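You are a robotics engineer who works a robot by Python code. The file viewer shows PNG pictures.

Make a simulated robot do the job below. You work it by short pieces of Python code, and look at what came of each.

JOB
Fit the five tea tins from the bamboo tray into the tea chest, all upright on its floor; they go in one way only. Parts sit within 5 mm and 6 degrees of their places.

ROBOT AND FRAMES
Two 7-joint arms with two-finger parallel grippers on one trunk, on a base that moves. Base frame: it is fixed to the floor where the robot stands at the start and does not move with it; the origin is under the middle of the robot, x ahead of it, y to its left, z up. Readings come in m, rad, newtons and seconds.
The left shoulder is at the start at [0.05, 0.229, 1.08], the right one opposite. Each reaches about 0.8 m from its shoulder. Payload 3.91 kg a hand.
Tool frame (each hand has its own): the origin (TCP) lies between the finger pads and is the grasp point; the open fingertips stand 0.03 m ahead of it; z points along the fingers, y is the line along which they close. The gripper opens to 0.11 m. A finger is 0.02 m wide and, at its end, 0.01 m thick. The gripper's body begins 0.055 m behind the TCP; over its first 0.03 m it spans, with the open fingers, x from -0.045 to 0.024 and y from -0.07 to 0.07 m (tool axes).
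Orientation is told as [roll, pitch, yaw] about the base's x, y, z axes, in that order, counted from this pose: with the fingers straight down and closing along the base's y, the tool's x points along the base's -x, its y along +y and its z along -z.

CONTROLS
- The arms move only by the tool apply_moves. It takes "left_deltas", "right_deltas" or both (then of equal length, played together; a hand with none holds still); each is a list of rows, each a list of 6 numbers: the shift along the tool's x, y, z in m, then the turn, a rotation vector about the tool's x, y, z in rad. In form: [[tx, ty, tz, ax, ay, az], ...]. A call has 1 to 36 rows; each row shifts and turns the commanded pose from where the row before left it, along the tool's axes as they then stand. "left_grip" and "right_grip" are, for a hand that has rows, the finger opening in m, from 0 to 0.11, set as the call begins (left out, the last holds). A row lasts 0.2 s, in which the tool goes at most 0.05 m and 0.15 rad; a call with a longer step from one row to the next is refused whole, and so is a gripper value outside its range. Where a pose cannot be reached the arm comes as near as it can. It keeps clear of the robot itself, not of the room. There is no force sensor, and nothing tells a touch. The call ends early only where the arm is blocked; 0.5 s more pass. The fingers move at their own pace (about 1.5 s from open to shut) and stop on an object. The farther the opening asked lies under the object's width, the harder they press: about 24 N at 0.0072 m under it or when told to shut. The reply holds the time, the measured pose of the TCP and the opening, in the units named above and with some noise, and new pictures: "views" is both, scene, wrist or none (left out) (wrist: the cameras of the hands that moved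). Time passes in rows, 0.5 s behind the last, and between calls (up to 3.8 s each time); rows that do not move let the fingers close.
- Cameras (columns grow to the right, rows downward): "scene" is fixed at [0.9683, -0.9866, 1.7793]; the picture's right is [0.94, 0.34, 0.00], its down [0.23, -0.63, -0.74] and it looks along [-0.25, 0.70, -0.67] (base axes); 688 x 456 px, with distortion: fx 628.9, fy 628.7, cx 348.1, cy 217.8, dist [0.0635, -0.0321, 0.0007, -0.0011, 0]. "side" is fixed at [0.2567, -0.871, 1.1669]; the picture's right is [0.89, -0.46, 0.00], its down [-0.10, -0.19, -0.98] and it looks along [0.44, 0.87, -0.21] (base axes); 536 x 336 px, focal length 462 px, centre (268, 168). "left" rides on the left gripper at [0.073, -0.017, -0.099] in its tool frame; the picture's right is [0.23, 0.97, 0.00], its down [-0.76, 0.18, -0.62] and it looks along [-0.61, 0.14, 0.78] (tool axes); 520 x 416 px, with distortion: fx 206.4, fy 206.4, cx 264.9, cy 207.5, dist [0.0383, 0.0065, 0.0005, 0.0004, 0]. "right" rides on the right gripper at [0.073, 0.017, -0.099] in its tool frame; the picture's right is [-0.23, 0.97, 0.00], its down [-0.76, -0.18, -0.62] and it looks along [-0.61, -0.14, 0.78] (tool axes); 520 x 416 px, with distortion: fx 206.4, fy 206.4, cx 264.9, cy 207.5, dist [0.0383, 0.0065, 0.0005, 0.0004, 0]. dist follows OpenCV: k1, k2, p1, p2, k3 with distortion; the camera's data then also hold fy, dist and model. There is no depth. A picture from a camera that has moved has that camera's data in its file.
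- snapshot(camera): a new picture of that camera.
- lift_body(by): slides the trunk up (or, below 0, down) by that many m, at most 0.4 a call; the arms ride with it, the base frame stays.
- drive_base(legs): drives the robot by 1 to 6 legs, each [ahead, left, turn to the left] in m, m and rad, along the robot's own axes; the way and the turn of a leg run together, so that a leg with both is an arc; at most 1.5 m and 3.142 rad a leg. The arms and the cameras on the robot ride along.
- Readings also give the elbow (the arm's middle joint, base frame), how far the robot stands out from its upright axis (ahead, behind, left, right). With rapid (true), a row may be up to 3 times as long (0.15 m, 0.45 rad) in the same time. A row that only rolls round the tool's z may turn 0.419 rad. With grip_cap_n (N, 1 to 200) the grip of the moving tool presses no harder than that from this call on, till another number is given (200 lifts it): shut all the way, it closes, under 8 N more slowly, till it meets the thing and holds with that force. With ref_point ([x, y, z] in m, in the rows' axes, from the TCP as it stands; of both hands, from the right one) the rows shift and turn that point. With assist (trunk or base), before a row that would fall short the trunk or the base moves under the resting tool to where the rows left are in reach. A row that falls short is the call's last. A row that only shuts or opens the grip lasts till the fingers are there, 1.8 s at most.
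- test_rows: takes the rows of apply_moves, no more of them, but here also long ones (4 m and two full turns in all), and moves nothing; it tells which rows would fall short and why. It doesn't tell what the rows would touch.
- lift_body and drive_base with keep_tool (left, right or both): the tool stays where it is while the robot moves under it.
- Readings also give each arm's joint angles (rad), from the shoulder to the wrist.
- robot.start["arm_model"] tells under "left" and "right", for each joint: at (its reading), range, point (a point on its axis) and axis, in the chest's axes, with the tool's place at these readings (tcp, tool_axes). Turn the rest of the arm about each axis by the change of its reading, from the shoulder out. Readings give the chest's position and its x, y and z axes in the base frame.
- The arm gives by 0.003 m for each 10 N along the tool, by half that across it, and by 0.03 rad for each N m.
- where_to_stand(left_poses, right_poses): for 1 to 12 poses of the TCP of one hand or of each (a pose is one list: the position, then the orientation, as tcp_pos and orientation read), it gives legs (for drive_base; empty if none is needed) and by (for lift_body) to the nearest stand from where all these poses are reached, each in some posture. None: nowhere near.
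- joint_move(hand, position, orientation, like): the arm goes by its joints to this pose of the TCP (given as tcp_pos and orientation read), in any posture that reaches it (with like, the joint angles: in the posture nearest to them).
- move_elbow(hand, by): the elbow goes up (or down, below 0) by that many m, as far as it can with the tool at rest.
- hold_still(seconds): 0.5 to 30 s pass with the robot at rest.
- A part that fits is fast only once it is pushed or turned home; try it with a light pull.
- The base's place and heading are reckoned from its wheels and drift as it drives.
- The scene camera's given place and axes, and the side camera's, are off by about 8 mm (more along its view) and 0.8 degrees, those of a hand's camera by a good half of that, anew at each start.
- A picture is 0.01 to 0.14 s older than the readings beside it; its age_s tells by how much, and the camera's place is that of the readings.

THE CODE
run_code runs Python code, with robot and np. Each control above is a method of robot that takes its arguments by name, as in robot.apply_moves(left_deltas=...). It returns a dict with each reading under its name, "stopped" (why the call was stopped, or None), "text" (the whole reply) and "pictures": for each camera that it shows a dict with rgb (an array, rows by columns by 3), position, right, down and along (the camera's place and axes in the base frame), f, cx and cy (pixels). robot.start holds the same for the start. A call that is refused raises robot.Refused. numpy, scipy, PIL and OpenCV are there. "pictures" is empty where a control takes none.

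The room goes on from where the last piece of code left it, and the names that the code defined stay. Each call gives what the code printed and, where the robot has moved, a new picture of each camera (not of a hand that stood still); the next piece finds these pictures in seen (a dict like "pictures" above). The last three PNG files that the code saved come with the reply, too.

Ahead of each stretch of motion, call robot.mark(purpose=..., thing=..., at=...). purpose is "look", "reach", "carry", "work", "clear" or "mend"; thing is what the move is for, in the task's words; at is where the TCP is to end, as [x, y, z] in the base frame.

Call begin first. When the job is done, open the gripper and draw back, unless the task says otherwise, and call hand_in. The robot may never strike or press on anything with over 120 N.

Request:
begin()

```text
The code runs in /workdir/runs/start0.
t: 0.0
left_tcp_pos: [0.3373, 0.1045, 1.133]
left_orientation: [0.0, 0.0, 0.001]
left_width: 0.1099
left_joint angles: [2.009, 0.559, -1.25, 1.868, 2.126, -1.953, 1.48]
left_elbow: [0.2919, 0.3757, 1.2011]
right_tcp_pos: [0.4119, -0.2877, 1.0761]
right_orientation: [0.001, 0.002, 0.001]
right_width: 0.11
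right_joint angles: [-0.37, 2.386, 0.548, 1.799, -0.833, 1.438, -2.583]
right_elbow: [0.1509, -0.434, 1.2942]
trunk travel left (down, up): [-0.3, 0.203]
robot x, y, heading: [0.0057, -0.0035, -0.001]
stands out: [0.459, 0.295, 0.442, 0.508]
chest position: [0.001, 0.0002, 1.0799]
chest axes: [[1.0, 0.0, 0.0], [0.0, 1.0, 0.0], [0.0, 0.0, 1.0]]
at 0 s; pictures: scene, right, left, side
```

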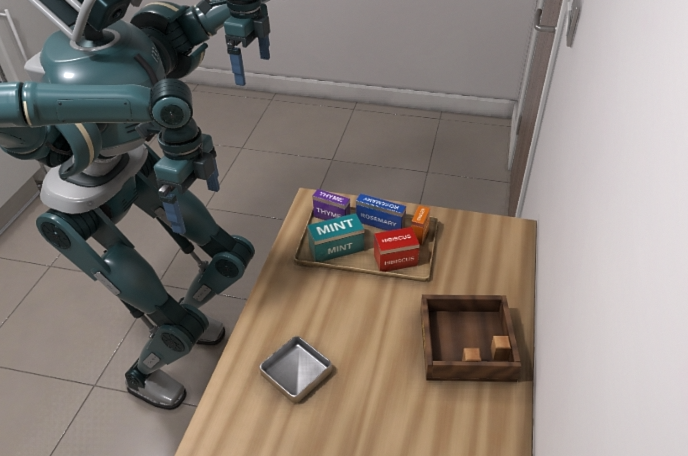

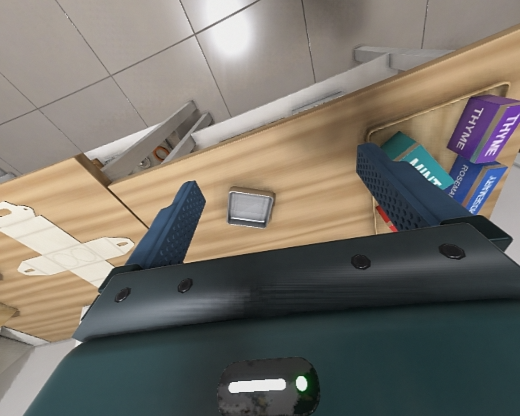

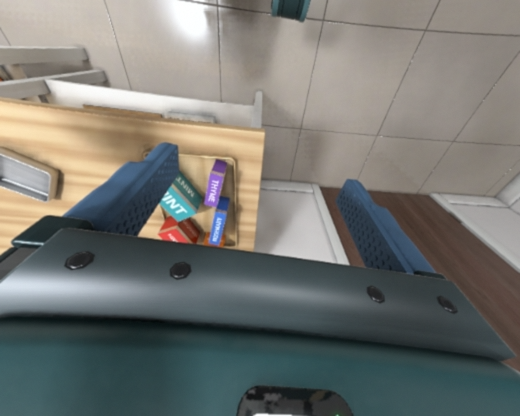

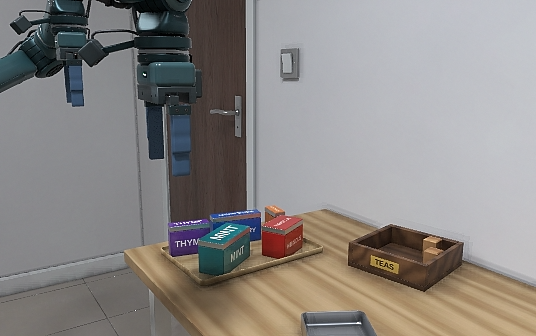

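```python
import cv2, json
from PIL import Image
S=robot.start
print(S.keys())
for k,p in S['pictures'].items():
    print(k,{a:(b if a!='rgb' else b.shape) for a,b in p.items()})
print(S['arm_model'])
print(S['text'])
def crop(p,box,s,name):
    im=Image.fromarray(p['rgb'] if isinstance(p,dict) else p).crop(box)
    im=im.resize((im.width*s,im.height*s),Image.BICUBIC); im.save(name)
P=S['pictures']
crop(P['scene'],(280,170,460,300),6,'a.png')
crop(P['scene'],(400,280,545,400),8,'b.png')
crop(P['side'],(150,190,480,310),4,'c.png')
```

```text
dict_keys(['stopped', 'text', 't', 'left_tcp_pos', 'left_orientation', 'left_width', 'left_joint angles', 'left_elbow', 'right_tcp_pos', 'right_orientation', 'right_width', 'right_joint angles', 'right_elbow', 'trunk travel left (down, up)', 'robot x, y, heading', 'stands out', 'chest position', 'chest axes', 'pictures', 'arm_model'])
scene {'position': array([ 0.9683, -0.9866,  1.7793]), 'right': array([0.9398, 0.3418, 0.    ]), 'down': array([ 0.229 , -0.6297, -0.7423]), 'along': array([-0.2537,  0.6976, -0.6701]), 'f': 628.9, 'cx': 348.1, 'cy': 217.8, 'fy': 628.7, 'dist': array([ 0.0635, -0.0321,  0.0007, -0.0011,  0.    ]), 'model': 'radial', 'age_s': 0.094, 'rgb': (456, 688, 3)}
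right {'position': array([ 0.3383, -0.2698,  1.1746]), 'right': array([0.2282, 0.9736, 0.0019]), 'down': array([ 0.7607, -0.1796,  0.6237]), 'along': array([ 0.6076, -0.1409, -0.7817]), 'f': 206.4, 'cx': 264.9, 'cy': 207.5, 'fy': 206.4, 'dist': array([0.0383, 0.0065, 0.0005, 0.0004, 0.    ]), 'model': 'radial', 'age_s': 0.097, 'rgb': (416, 520, 3)}
left {'position': array([0.2617, 0.0892, 1.2316]), 'right': array([-0.2271,  0.9739, -0.0016]), 'down': array([0.761 , 0.1784, 0.6238]), 'along': array([ 0.6077,  0.1405, -0.7816]), 'f': 206.4, 'cx': 264.9, 'cy': 207.5, 'fy': 206.4, 'dist': array([0.0383, 0.0065, 0.0005, 0.0004, 0.    ]), 'model': 'radial', 'age_s': 0.09, 'rgb': (416, 520, 3)}
side {'position': array([ 0.2567, -0.871 ,  1.1669]), 'right': array([ 0.8904, -0.4552,  0.    ]), 'down': array([-0.0969, -0.1894, -0.9771]), 'along': array([ 0.4448,  0.87  , -0.2128]), 'f': 461.6, 'cx': 268.0, 'cy': 168.0, 'age_s': 0.102, 'rgb': (336, 536, 3)}
{'left': {'at': [2.00818, 0.5592, -1.24931, 1.8668, 2.12633, -1.95302, 1.48004], 'range': [[-1.15192, 2.96706], [-0.40143, 2.56563], [-2.56563, 2.56563], [0.03491, 2.51327], [-2.86234, 2.86234], [-2.00713, 2.00713], [-3.00197, 3.00197]], 'point': [[0.05, 0.1646, 0.0], [0.05, 0.229, 0.0], [0.1214, 0.2783, 0.0334], [0.2945, 0.3774, 0.1213], [0.3191, 0.2941, 0.1669], [0.3363, 0.1056, 0.243], [0.3363, 0.1056, 0.188]], 'axis': [[0.0, -1.0, 0.0], [-0.4236, 0.0, 0.9058], [-0.7678, -0.5306, -0.3591], [0.5538, -0.2678, -0.7884], [-0.0841, 0.924, -0.373], [-0.9959, -0.0906, 0.0001], [0.0001, 0.0, 1.0]], 'slides': [False, False, False, False, False, False, False], 'tcp': [0.3362, 0.1056, 0.053], 'tool_axes': [[-1.0, 0.0, 0.0001], [0.0, 1.0, 0.0], [-0.0001, 0.0, -1.0]]}, 'right': {'at': [-0.37018, 2.38656, 0.54786, 1.79996, -0.83287, 1.43885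, -2.58309], 'range': [[-1.15192, 2.96706], [-0.40143, 2.56563], [-2.56563, 2.56563], [0.03491, 2.51327], [-2.86234, 2.86234], [-2.00713, 2.00713], [-3.00197, 3.00197]], 'point': [[0.05, -0.1646, 0.0], [0.05, -0.229, 0.0], [0.0745, -0.2927, 0.0631], [0.1502, -0.4339, 0.2109], [0.2402, -0.3951, 0.2117], [0.4118, -0.288, 0.185], [0.4118, -0.2879, 0.13]], 'axis': [[0.0, -1.0, 0.0], [-0.9323, 0.0, 0.3618], [0.2635, -0.6853, 0.6789], [-0.2739, 0.6216, 0.7338], [0.8409, 0.5251, -0.1309], [-0.5296, 0.8483, 0.0006], [0.0003, 0.0009, -1.0]], 'slides': [False, False, False, False, False, False, False], 'tcp': [0.4119, -0.2878, -0.005], 'tool_axes': [[-1.0, 0.0003, -0.0003], [0.0003, 1.0, 0.0009], [0.0003, 0.0009, -1.0]]}}
t: 0.0
left_tcp_pos: [0.3373, 0.1045, 1.133]
left_orientation: [0.0, 0.0, 0.001]
left_width: 0.1099
left_joint angles: [2.009, 0.559, -1.25, 1.868, 2.126, -1.953, 1.48]
left_elbow: [0.2919, 0.3757, 1.2011]
right_tcp_pos: [0.4119, -0.2877, 1.0761]
right_orientation: [0.001, 0.002, 0.001]
right_width: 0.11
right_joint angles: [-0.37, 2.386, 0.548, 1.799, -0.833, 1.438, -2.583]
right_elbow: [0.1509, -0.434, 1.2942]
trunk travel left (down, up): [-0.3, 0.203]
robot x, y, heading: [0.0057, -0.0035, -0.001]
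stands out: [0.459, 0.295, 0.442, 0.508]
chest position: [0.001, 0.0002, 1.0799]
chest axes: [[1.0, 0.0, 0.0], [0.0, 1.0, 0.0], [0.0, 0.0, 1.0]]
at 0 s; pictures: a.png, b.png, c.png
```

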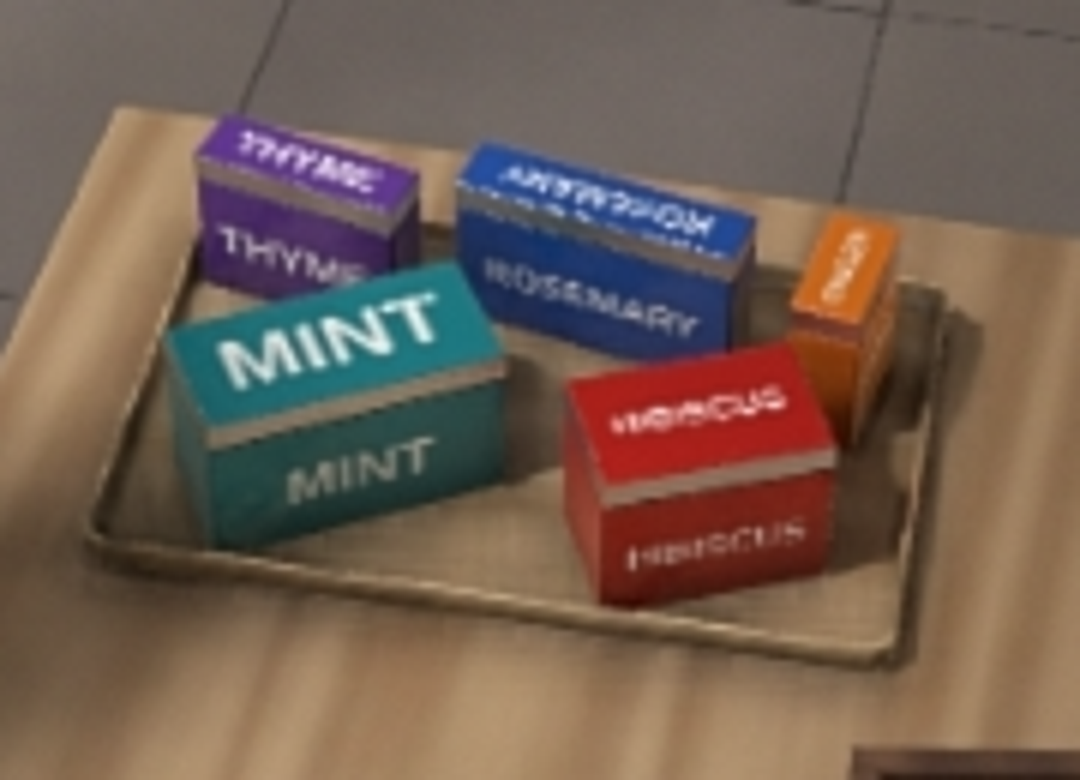

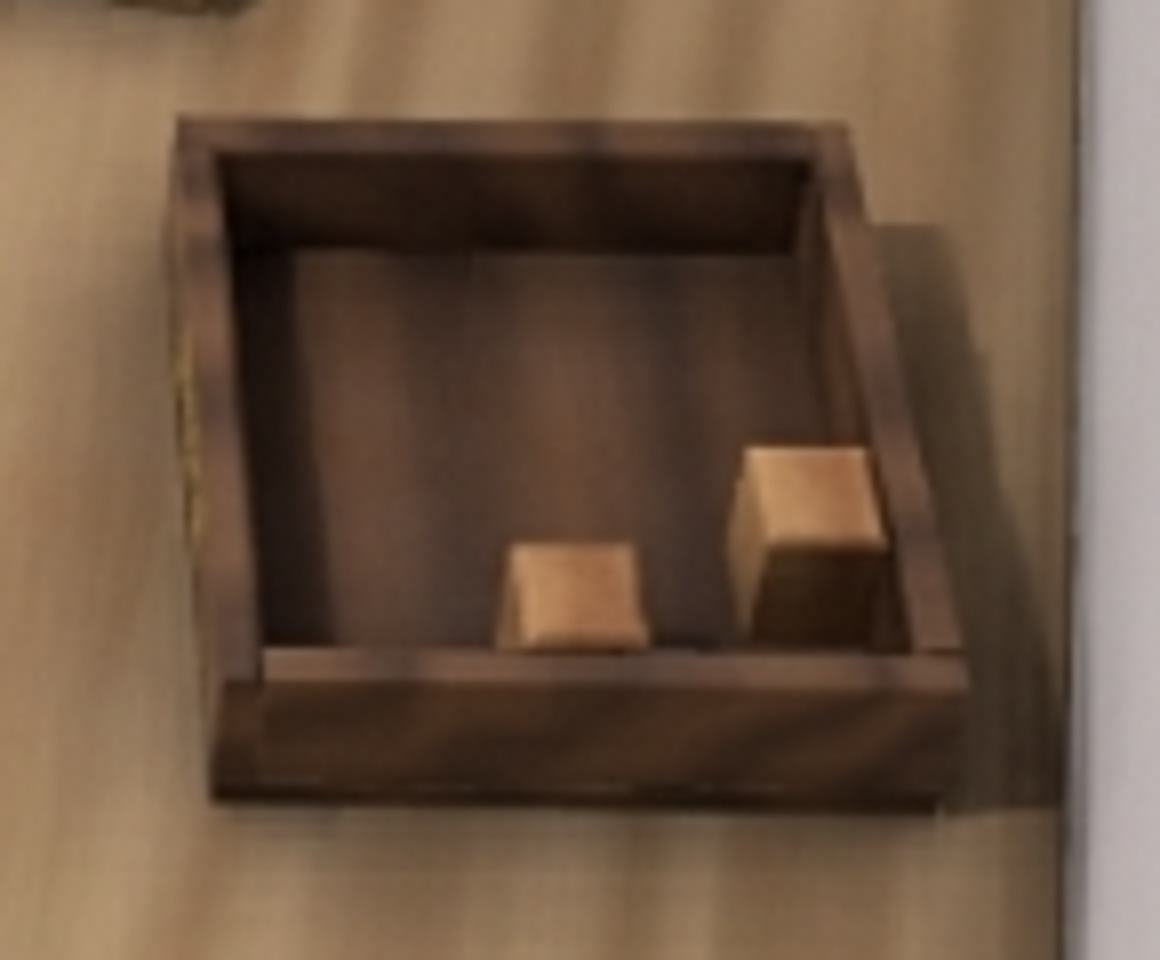

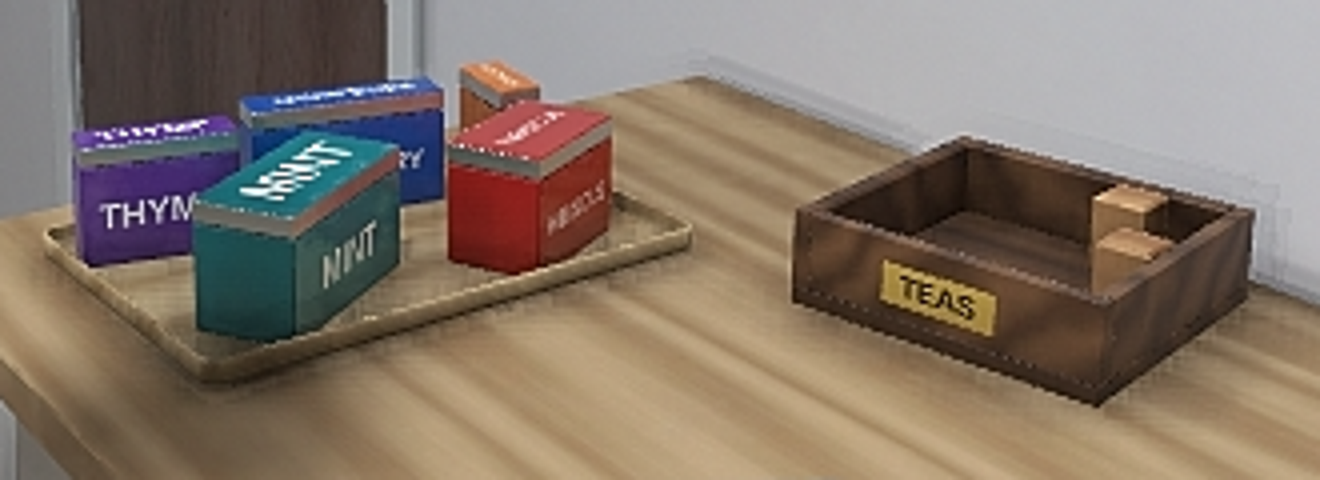

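```python
def avg(cam,n=12):
    acc=[];
    for i in range(n):
        r=robot.snapshot(camera=cam); p=r['pictures'][cam]; acc.append(p['rgb'].astype(np.float32))
    q=dict(p); q['f32']=np.mean(acc,0); q['rgb']=np.clip(q['f32']+.5,0,255).astype(np.uint8); q['r']={k:v for k,v in r.items() if k!='pictures'}
    q['all']=acc
    return q
A0={c:avg(c) for c in ['scene','side','left','right']}
for c in A0: print(c,A0[c]['r'].get('t'),A0[c]['position'],np.std(A0[c]['all'],0).mean())
print(A0['left']['r'])
from PIL import ImageDraw
def gcrop(p,box,s,name,step=10,gamma=1.0,marks=None,lines=None):
    a=p['f32'] if (isinstance(p,dict) and 'f32' in p) else (p['rgb'] if isinstance(p,dict) else p).astype(np.float32)
    x0,y0,x1,y1=box
    a=255*(np.clip(a,0,255)/255)**gamma
    b=cv2.resize(a[y0:y1,x0:x1],None,fx=s,fy=s,interpolation=cv2.INTER_CUBIC)
    im=Image.fromarray(np.clip(b,0,255).astype(np.uint8)); d=ImageDraw.Draw(im)
    T=lambda u,v:((u-x0+.5)*s-.5,(v-y0+.5)*s-.5)
    if step:
        for u in range((x0//step+1)*step,x1,step):
            X=T(u,0)[0]; d.line([(X,0),(X,8)],fill=(255,255,0)); d.text((X+2,8),str(u),fill=(255,255,0))
        for v in range((y0//step+1)*step,y1,step):
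            Y=T(0,v)[1]; d.line([(0,Y),(8,Y)],fill=(255,255,0)); d.text((10,Y-4),str(v),fill=(255,255,0))
    if lines is not None:
        for L in lines:
            d.line([T(*q) for q in L],fill=(0,255,0),width=1)
    if marks is not None:
        for q in marks:
            X,Y=T(*q); d.ellipse([X-3,Y-3,X+3,Y+3],outline=(0,255,255))
    im.save(name)
gcrop(A0['scene'],(295,180,445,280),8,'a.png',gamma=.8)
gcrop(A0['scene'],(410,285,530,390),10,'b.png',gamma=.6)
gcrop(A0['side'],(155,195,330,295),8,'c.png',gamma=.8)
```

```text
scene None [ 0.9683 -0.9866  1.7793] 0.74649566
side None [ 0.2567 -0.871   1.1669] 0.71571714
left None [0.2617 0.0892 1.2316] 5.2210774
right None [ 0.3383 -0.2698  1.1746] 5.9632773
{'stopped': None, 'text': 'taken', 'taken': ''}
at 0 s; pictures: a.png, b.png, c.png
```

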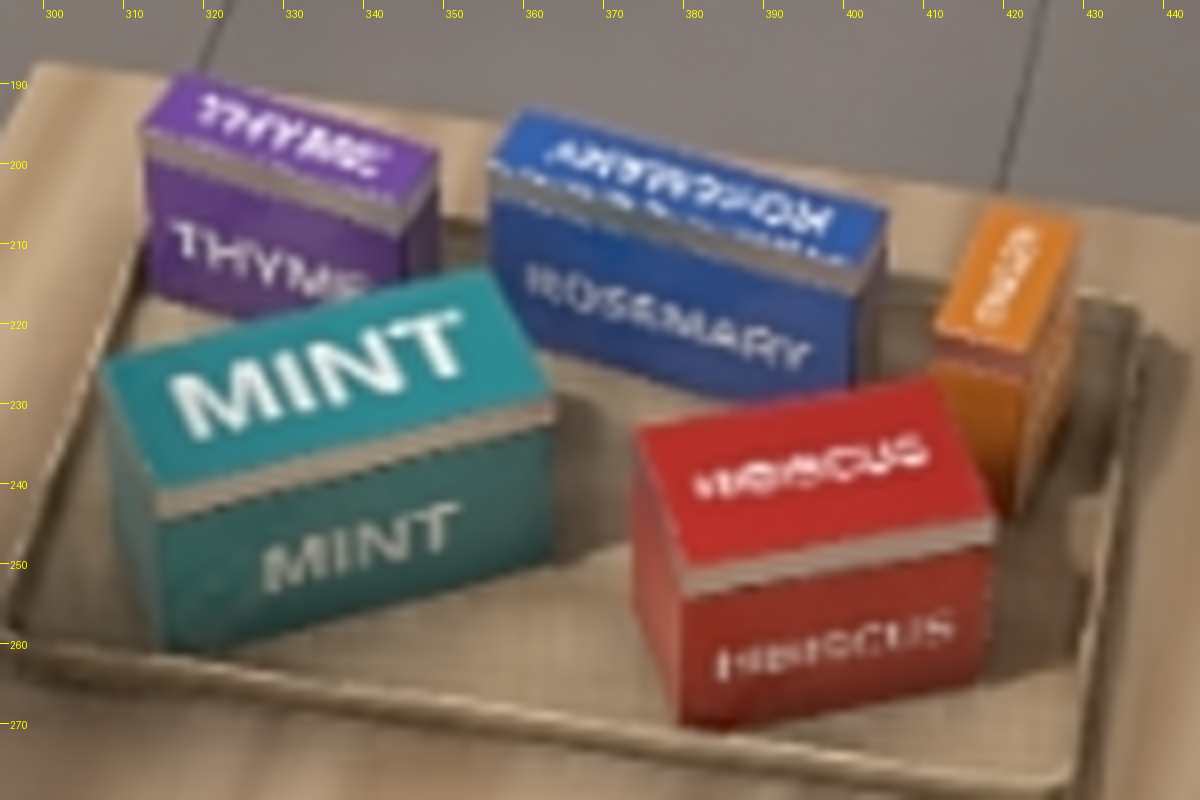

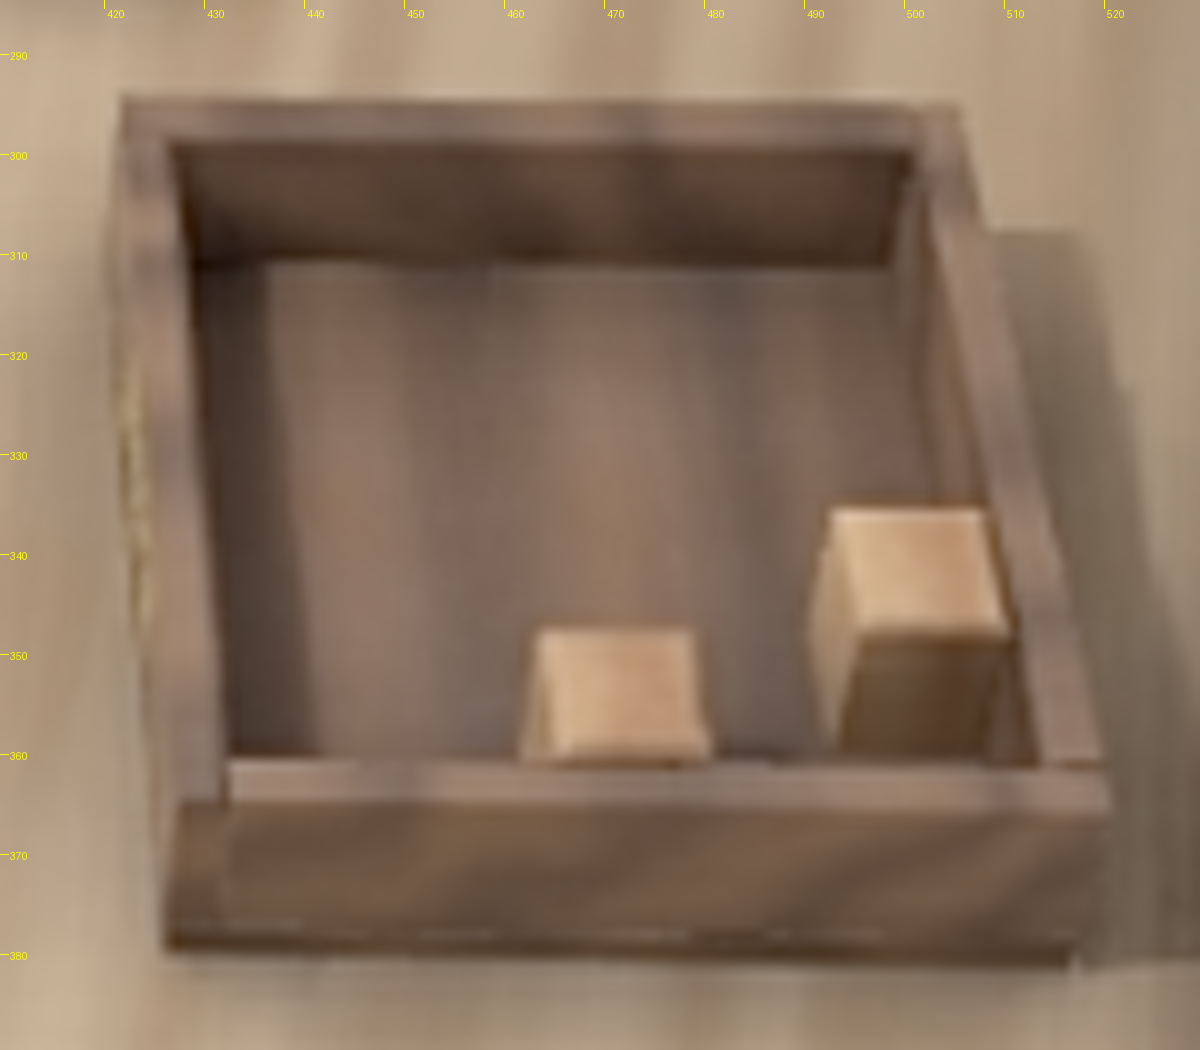

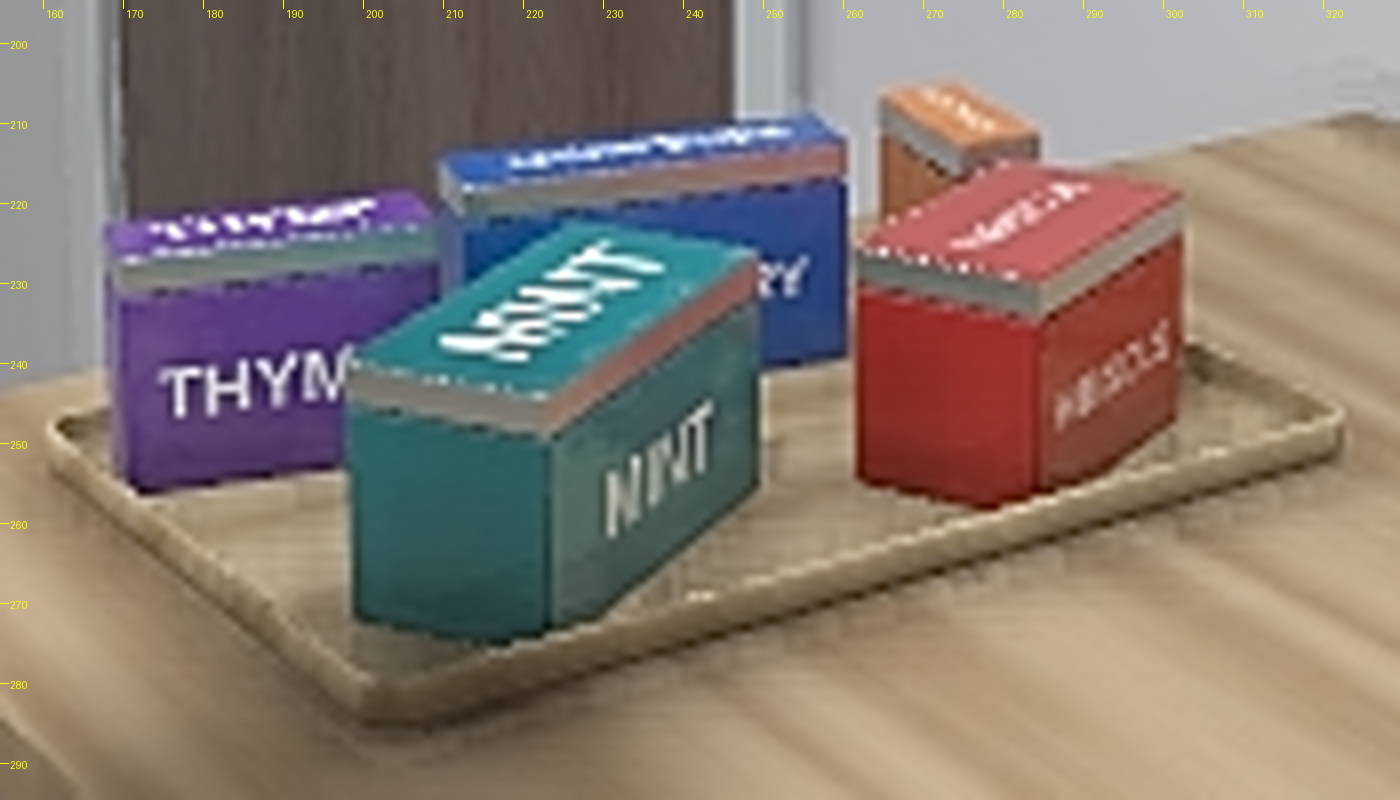

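```python
gcrop(A0['side'],(340,215,470,298),10,'a.png',gamma=.6)
gcrop(A0['left'],(130,115,280,260),8,'b.png',gamma=.9)
gcrop(A0['right'],(350,70,520,245),7,'c.png',gamma=.9)
```

```text
at 0 s; pictures: a.png, b.png, c.png
```

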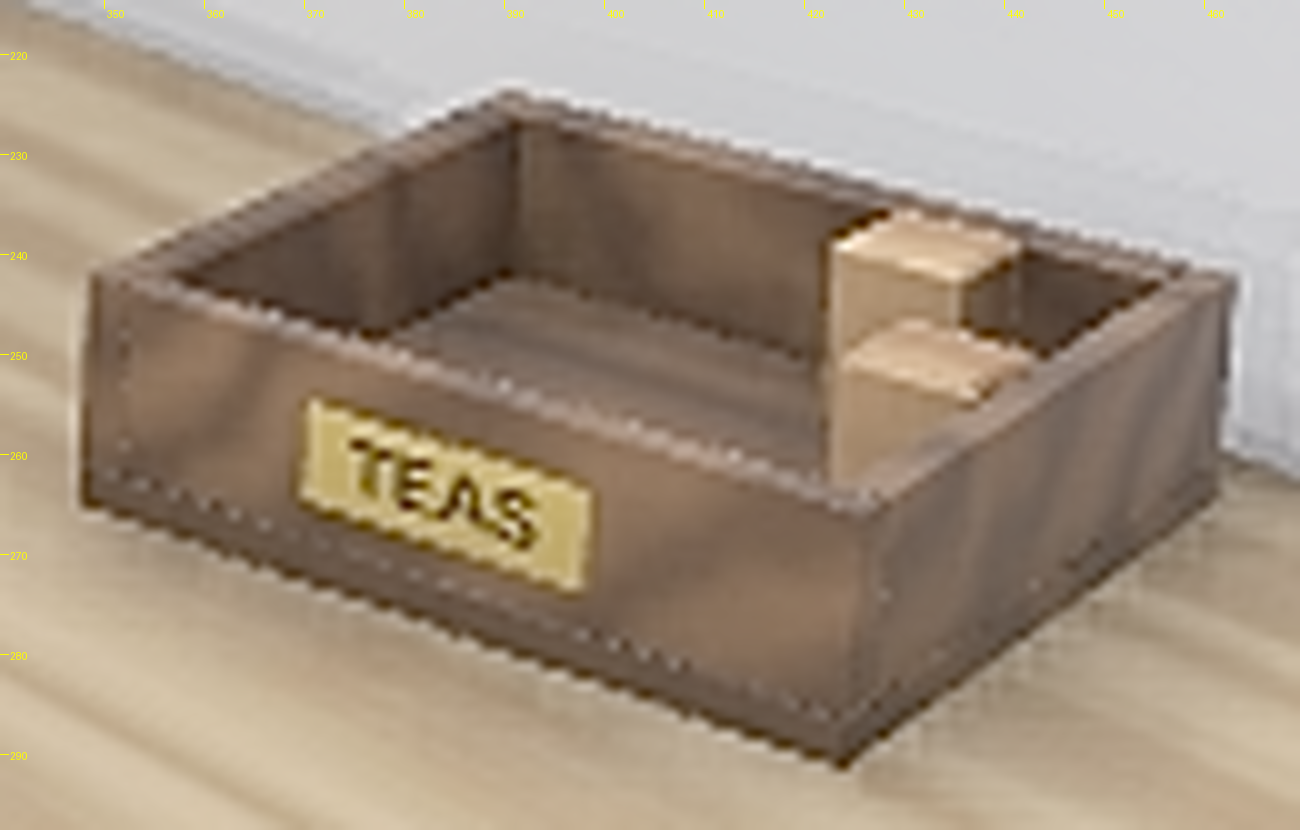

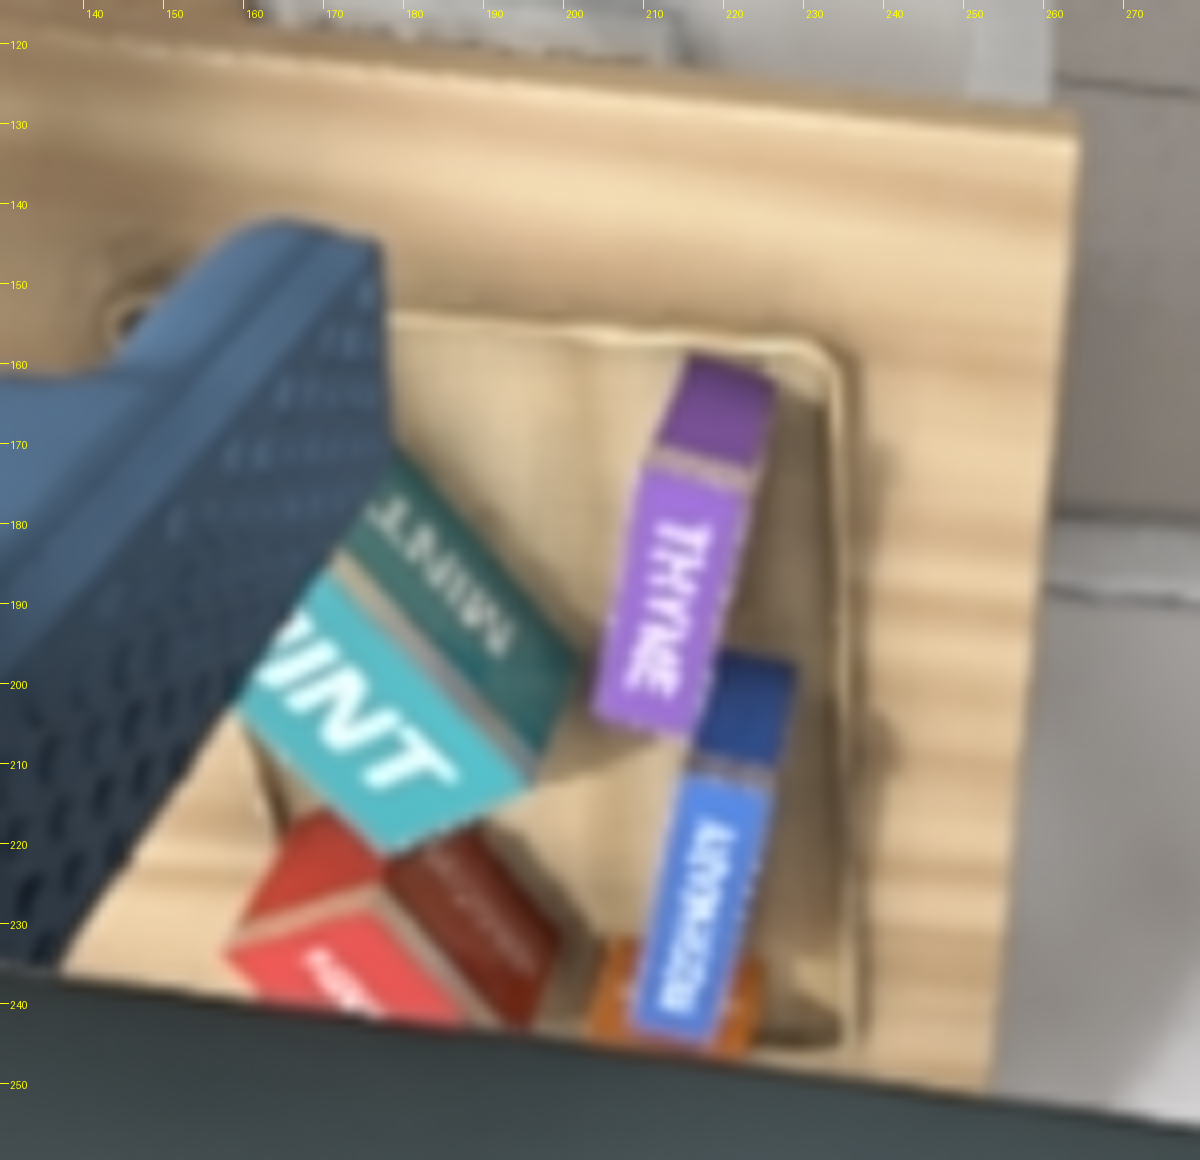

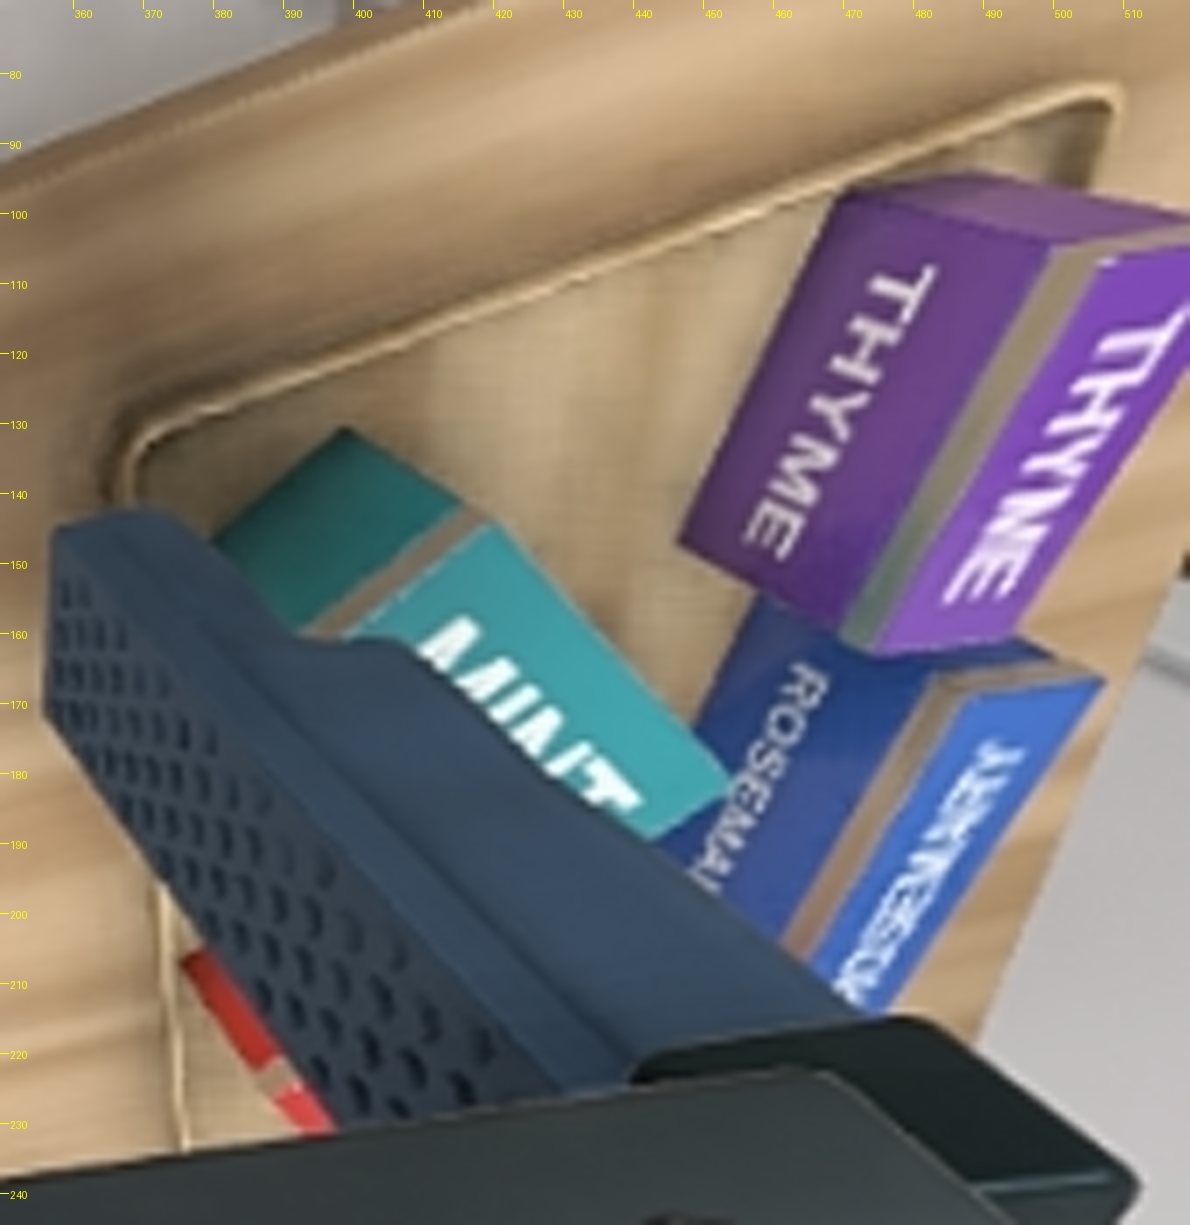

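```python
from scipy.spatial.transform import Rotation as Rot
from scipy.optimize import least_squares
def camR(p): 
    R=np.array([p['right'],p['down'],p['along']]); u,s,vt=np.linalg.svd(R); return u@vt
def proj(p,X,d=None):
    R=camR(p); c=np.array(p['position'],float)
    if d is not None:
        c=c+R.T@d[:3]; R=Rot.from_rotvec(d[3:6]).as_matrix()@R
    Y=(np.atleast_2d(X)-c)@R.T
    x=Y[:,0]/Y[:,2]; y=Y[:,1]/Y[:,2]
    if 'dist' in p:
        k1,k2,p1,p2,k3=p['dist']; r2=x*x+y*y; g=1+k1*r2+k2*r2**2+k3*r2**3
        x,y=x*g+2*p1*x*y+p2*(r2+2*x*x), y*g+p1*(r2+2*y*y)+2*p2*x*y
    return np.c_[p['f']*x+p['cx'],p.get('fy',p['f'])*y+p['cy']]
def ray(p,uv,d=None):
    R=camR(p); c=np.array(p['position'],float)
    if d is not None:
        c=c+R.T@d[:3]; R=Rot.from_rotvec(d[3:6]).as_matrix()@R
    K=np.array([[p['f'],0,p['cx']],[0,p.get('fy',p['f']),p['cy']],[0,0,1]])
    q=cv2.undistortPointsIter(np.array(uv,float).reshape(-1,1,2),K,np.array(p.get('dist',np.zeros(5)),float),None,None,(3,50,1e-9)).reshape(-1,2)
    return c,np.c_[q,np.ones(len(q))]@R
def onz(p,uv,z,d=None):
    c,v=ray(p,uv,d); return c+v*((z-c[2])/v[:,2])[:,None]
def cv(box,pt): x0,y0,s=box; return ((pt[0]+.5)/s+x0-.5,(pt[1]+.5)/s+y0-.5)
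OBS=[]
def add(view,box,obj,d,w=1.0):
    for k,pt in d.items(): OBS.append((view,obj,k,np.array(cv(box,pt)),w))
# corner keys: sx,sy,level
FL,FR,NR,NL=(-1,1),(1,1),(1,-1),(-1,-1)
t=lambda c:c+('t',); b=lambda c:c+('b',)
B=(295,180,8)
add('scene',B,'thyme',{t(FL):(183,71),t(FR):(440,150),t(NR):(403,206),t(NL):(141,127),b(NL):(150,292)})
add('scene',B,'rose',{t(FL):(525,107),t(FR):(888,208),t(NR):(853,267),t(NL):(488,163)})
add('scene',B,'orange',{t(FL):(988,202),t(FR):(1079,216),t(NR):(1027,343),t(NL):(935,328),b(NR):(1017,517)})
add('scene',B,'mint',{t(FL):(103,362),t(FR):(488,266),t(NR):(554,395),t(NL):(161,493),b(NR):(551,560)})
add('scene',B,'hib',{t(FL):(636,427),t(FR):(934,377),t(NR):(996,512),t(NL):(686,572),b(NR):(980,683),b(FL):(633,590)})
B=(155,195,8)
add('side',B,'thyme',{t(FL):(106,224),t(FR):(412,190),t(NR):(438,220),t(NL):(122,259),b(NL):(132,495)})
add('side',B,'rose',{t(FL):(440,157),t(FR):(815,114),t(NR):(848,140),t(NL):(463,188),b(NR):(848,357)})
add('side',B,'orange',{t(FL):(880,91),t(FR):(953,80),t(NR):(1041,135),t(NL):(963,148)})
add('side',B,'mint',{t(FL):(346,360),t(FR):(572,219),t(NR):(760,252),t(NL):(548,399),b(FL):(354,620),b(NR):(760,487)})
add('side',B,'hib',{t(FL):(855,243),t(FR):(1020,163),t(NR):(1186,190),t(NL):(1040,281),b(FL):(858,480),b(NR):(1178,420)})
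B=(130,115,8)
add('left',B,'thyme',{t(NL):(645,462),t(FL):(750,490),t(FR):(692,740),t(NR):(592,714),b(NL):(688,353),b(FL):(778,380)})
add('left',B,'rose',{t(NL):(680,772),t(FL):(773,792),t(FR):(718,1046),t(NR):(630,1030),b(FL):(798,662)})
add('left',B,'mint',{t(FR):(533,790),t(NR):(392,857),b(FR):(580,660)})
add('left',B,'hib',{t(FL):(368,905),t(NL):(222,955)})
B=(350,70,7)
add('right',B,'thyme',{t(NL):(1100,262),t(NR):(876,655),b(NL):(843,192),b(NR):(677,542),b(FL):(975,170)})
add('right',B,'rose',{t(NL):(965,697),t(FL):(1106,682)})
add('right',B,'mint',{t(FL):(492,521),t(FR):(737,785),b(FL):(346,426)})
B=(410,285,10)
add('scene',B,'cout',{t(FL):(122,95),t(FR):(958,103),t(NR):(1112,812),t(NL):(180,803),b(NL):(165,952),b(NR):(1072,970)})
add('scene',B,'cin',{t(FL):(168,143),t(FR):(918,152),t(NR):(1042,768),t(NL):(228,760),b(FL):(190,262),b(FR):(890,268)})
add('scene',B,'bA',{t(FL):(833,510),t(FR):(982,510),t(NR):(1010,635),t(NL):(860,635)})
add('scene',B,'bB',{t(FL):(537,630),t(FR):(692,630),t(NR):(712,757),t(NL):(555,755)})
B=(340,215,10)
add('side',B,'cout',{t(FL):(90,272),t(FR):(512,90),t(NR):(1238,277),t(NL):(862,515),b(FL):(80,503),b(NL):(843,770),b(NR):(1220,495)})
add('side',B,'cin',{t(FL):(168,277),t(FR):(515,120),t(NR):(1170,283),t(NL):(855,487),b(FR):(513,272)})
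add('side',B,'bA',{t(FL):(830,243),t(FR):(900,210),t(NR):(1022,243),t(NL):(960,280)})
add('side',B,'bB',{t(FL):(838,362),t(FR):(912,322),t(NR):(1040,355),t(NL):(972,398)})
VIEWS={k:(A0[k],k) for k in A0}
TINS=['thyme','rose','orange','mint','hib']
par={'ztt':.85,'ztb':.79,'zct':.83,'zcb':.78,'zcf':.785,'zbt':.83}
for o in TINS+['cout','cin','bA','bB']:
    pts={k[:2]:onz(A0['scene'],uv,.84)[0] for v,oo,k,uv,w in OBS if v=='scene' and oo==o and k[2]=='t'}
    c=np.mean(list(pts.values()),0); ex=pts[FR]-pts[FL]; ey=pts[FL]-pts[NL]
    par.update({o+'.x':c[0],o+'.y':c[1],o+'.a':np.arctan2(ex[1],ex[0]),o+'.L':np.linalg.norm(ex),o+'.W':np.linalg.norm(ey)})
for k in ['cin.x','cin.y','cin.a','bA.a','bB.a']: del par[k]
for c in A0:
    for i in range(6): par[f'{c}.{i}']=0.
def corner(q,o,k):
    src='cout' if o=='cin' else o
    a=q['cout.a'] if o in('cin','bA','bB') else q[o+'.a']
    z={'cout':{'t':q['zct'],'b':q['zcb']},'cin':{'t':q['zct'],'b':q['zcf']},'bA':{'t':q['zbt'],'b':q['zcf']},'bB':{'t':q['zbt'],'b':q['zcf']}}.get(o,{'t':q['ztt'],'b':q['ztb']})[k[2]]
    u=k[0]*q[o+'.L']/2; v=k[1]*q[o+'.W']/2
    return np.array([q[src+'.x']+u*np.cos(a)-v*np.sin(a),q[src+'.y']+u*np.sin(a)+v*np.cos(a),z])
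def cd(q,c): return np.array([q[f'{c}.{i}'] for i in range(6)])
def solve(par,show=True):
    keys=list(par)
    def res(x):
        q=dict(zip(keys,x)); r=[]
        for vn,(p,c) in VIEWS.items():
            ob=[o for o in OBS if o[0]==vn]
            if not ob: continue
            X=np.array([corner(q,o[1],o[2]) for o in ob])
            r.append(((proj(p,X,cd(q,c))-np.array([o[3] for o in ob]))*np.array([o[4] for o in ob])[:,None]).ravel()/.5)
        for c in ['scene','side','left','right']:
            s=np.array([.005,.005,.008,.008,.008,.008])*(1 if c in('scene','side') else .55)
            r.append(cd(q,c)/s)
        return np.concatenate(r)
    s=least_squares(res,[par[k] for k in keys],loss='soft_l1',f_scale=1.5,x_scale=.01)
    q=dict(zip(keys,s.x)); sd=dict(zip(keys,np.sqrt(np.diag(np.linalg.pinv(s.jac.T@s.jac)))))
    if show:
        print('rms',np.sqrt(np.mean(s.fun**2))*.5)
        for k in keys: print(k,round(q[k],4),'±',round(sd[k],4),end=' | ')
    return q
Q=solve(par)
for v,o,k,uv,w in OBS:
    e=proj(VIEWS[v][0],corner(Q,o,k),cd(Q,VIEWS[v][1]))[0]-uv
    if np.abs(e).max()>.9: print(v,o,k,e.round(2))
```

```text
rms 0.3806318239059791
ztt 0.8529 ± 0.0038 | ztb 0.7877 ± 0.0041 | zct 0.8309 ± 0.0039 | zcb 0.783 ± 0.0041 | zcf 0.7931 ± 0.0041 | zbt 0.8305 ± 0.0039 | thyme.x 0.5326 ± 0.0031 | thyme.y 0.0388 ± 0.0028 | thyme.a -0.0897 ± 0.0079 | thyme.L 0.0835 ± 0.0007 | thyme.W 0.0264 ± 0.0006 | rose.x 0.6473 ± 0.0035 | rose.y 0.0554 ± 0.0029 | rose.a -0.0664 ± 0.0089 | rose.L 0.1126 ± 0.001 | rose.W 0.027 ± 0.0007 | orange.x 0.7434 ± 0.0038 | orange.y 0.0494 ± 0.0031 | orange.a 0.0051 ± 0.0156 | orange.L 0.0258 ± 0.0009 | orange.W 0.0556 ± 0.0015 | mint.x 0.579 ± 0.0031 | mint.y -0.0522 ± 0.0026 | mint.a 0.6899 ± 0.0058 | mint.L 0.1126 ± 0.001 | mint.W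 0.0547 ± 0.0007 | hib.x 0.7151 ± 0.0035 | hib.y -0.0438 ± 0.0028 | hib.a 0.5698 ± 0.0099 | hib.L 0.084 ± 0.0009 | hib.W 0.0542 ± 0.0009 | cout.x 0.9086 ± 0.004 | cout.y -0.2107 ± 0.0031 | cout.a 0.3282 ± 0.0046 | cout.L 0.1653 ± 0.0013 | cout.W 0.1646 ± 0.0011 | cin.L 0.1438 ± 0.0014 | cin.W 0.1454 ± 0.0012 | bA.x 0.9721 ± 0.0043 | bA.y -0.2197 ± 0.0033 | bA.L 0.0277 ± 0.0009 | bA.W 0.0277 ± 0.0009 | bB.x 0.9266 ± 0.0041 | bB.y -0.2654 ± 0.0032 | bB.L 0.0285 ± 0.0009 | bB.W 0.0268 ± 0.0008 | scene.0 0.0006 ± 0.0043 | scene.1 -0.0096 ± 0.0061 | scene.2 -0.0017 ± 0.0065 | scene.3 0.0007 ± 0.0039 | scene.4 0.0139 ± 0.0035 | scene.5 -0.0098 ± 0.0038 | side.0 0.0008 ± 0.0035 | side.1 -0.0032 ± 0.0037 | side.2 0.0013 ± 0.0044 | side.3 -0.0059 ± 0.0028 | side.4 0.0012 ± 0.0039 | side.5 0.0058 ± 0.0024 | left.0 0.0005 ± 0.0025 | left.1 -0.0003 ± 0.0023 | left.2 0.0069 ± 0.004 | left.3 -0.0029 ± 0.004 | left.4 -0.0015 ± 0.004 | left.5 -0.0104 ± 0.0056 | right.0 -0.0025 ± 0.0026 | right.1 -0.0008 ± 0.0022 | right.2 0.0006 ± 0.0034 | right.3 0.0014 ± 0.0035 | right.4 0.0031 ± 0.0041 | right.5 0.0048 ± 0.0042 | side hib (1, 1, 't') [-1.01 -0.35]
scene cin (-1, 1, 't') [ 1.06 -0.54]
scene cin (-1, 1, 'b') [-2.39 -0.14]
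side cin (1, 1, 't') [ 0.91 -0.79]
side cin (-1, -1, 't') [-1.24 -0.17]
at 0 s; pictures: none, as the robot has not moved
```

```python
import itertools
sizes={'mint':(4,2),'hib':(3,2),'rose':(4,1),'thyme':(3,1),'orange':(2,1)}
def pack(free,left,sol):
    if not left: yield sol; return
    n=left[0]
    for w,h in {sizes[n],sizes[n][::-1]}:
        for i in range(6-w):
            for j in range(6-h):
                c={(i+a,j+b_) for a in range(w) for b_ in range(h)}
                if c<=free: yield from pack(free-c,left[1:],sol+[(n,i,j,w,h)])
for s in pack({(i,j) for i in range(5) for j in range(5)}-{(4,1),(2,0)},list(sizes),[]): print(s)
ds=cd(Q,'scene')
print('table',onz(A0['scene'],[(299,187.5),(176,455),(537,220),(533,455)],.783,ds).round(3))
print('feet',onz(A0['scene'],[(186,395),(225,332)],.02,ds).round(3))
print('pan',onz(A0['scene'],[(297,337),(334,366),(297,402),(260,368)],.81,ds).round(3))
print(robot.where_to_stand(right_poses=[[.97,-.25,.87,0,0,-1.24],[.955,-.165,.87,0,0,.33],[.53,.04,.87,0,0,-1.66]])['text'])
print(robot.where_to_stand(left_poses=[[.97,-.25,.87,0,0,-1.24],[.955,-.165,.87,0,0,.33],[.53,.04,.87,0,0,-1.66]])['text'])
gcrop(A0['scene'],(0,0,688,456),2,'a.png',step=50)
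gcrop(A0['right'],(0,0,520,416),3,'b.png',step=50)
gcrop(A0['left'],(0,0,520,416),3,'c.png',step=50)
```

```text
[('mint', 0, 0, 2, 4), ('hib', 2, 1, 2, 3), ('rose', 0, 4, 4, 1), ('thyme', 4, 2, 1, 3), ('orange', 3, 0, 2, 1)]
table [[ 0.411  0.122  0.783]
 [ 0.5   -0.594  0.783]
 [ 0.989  0.194  0.783]
 [ 1.06  -0.394  0.783]]
feet [[ 0.067 -0.116  0.02 ]
 [ 0.064  0.145  0.02 ]]
pan [[ 0.604 -0.324  0.81 ]
 [ 0.694 -0.361  0.81 ]
 [ 0.66  -0.451  0.81 ]
 [ 0.568 -0.41   0.81 ]]
legs: None
by: None
legs: None
by: None
at 0 s; pictures: scene, side, a.png, b.png, c.png
```

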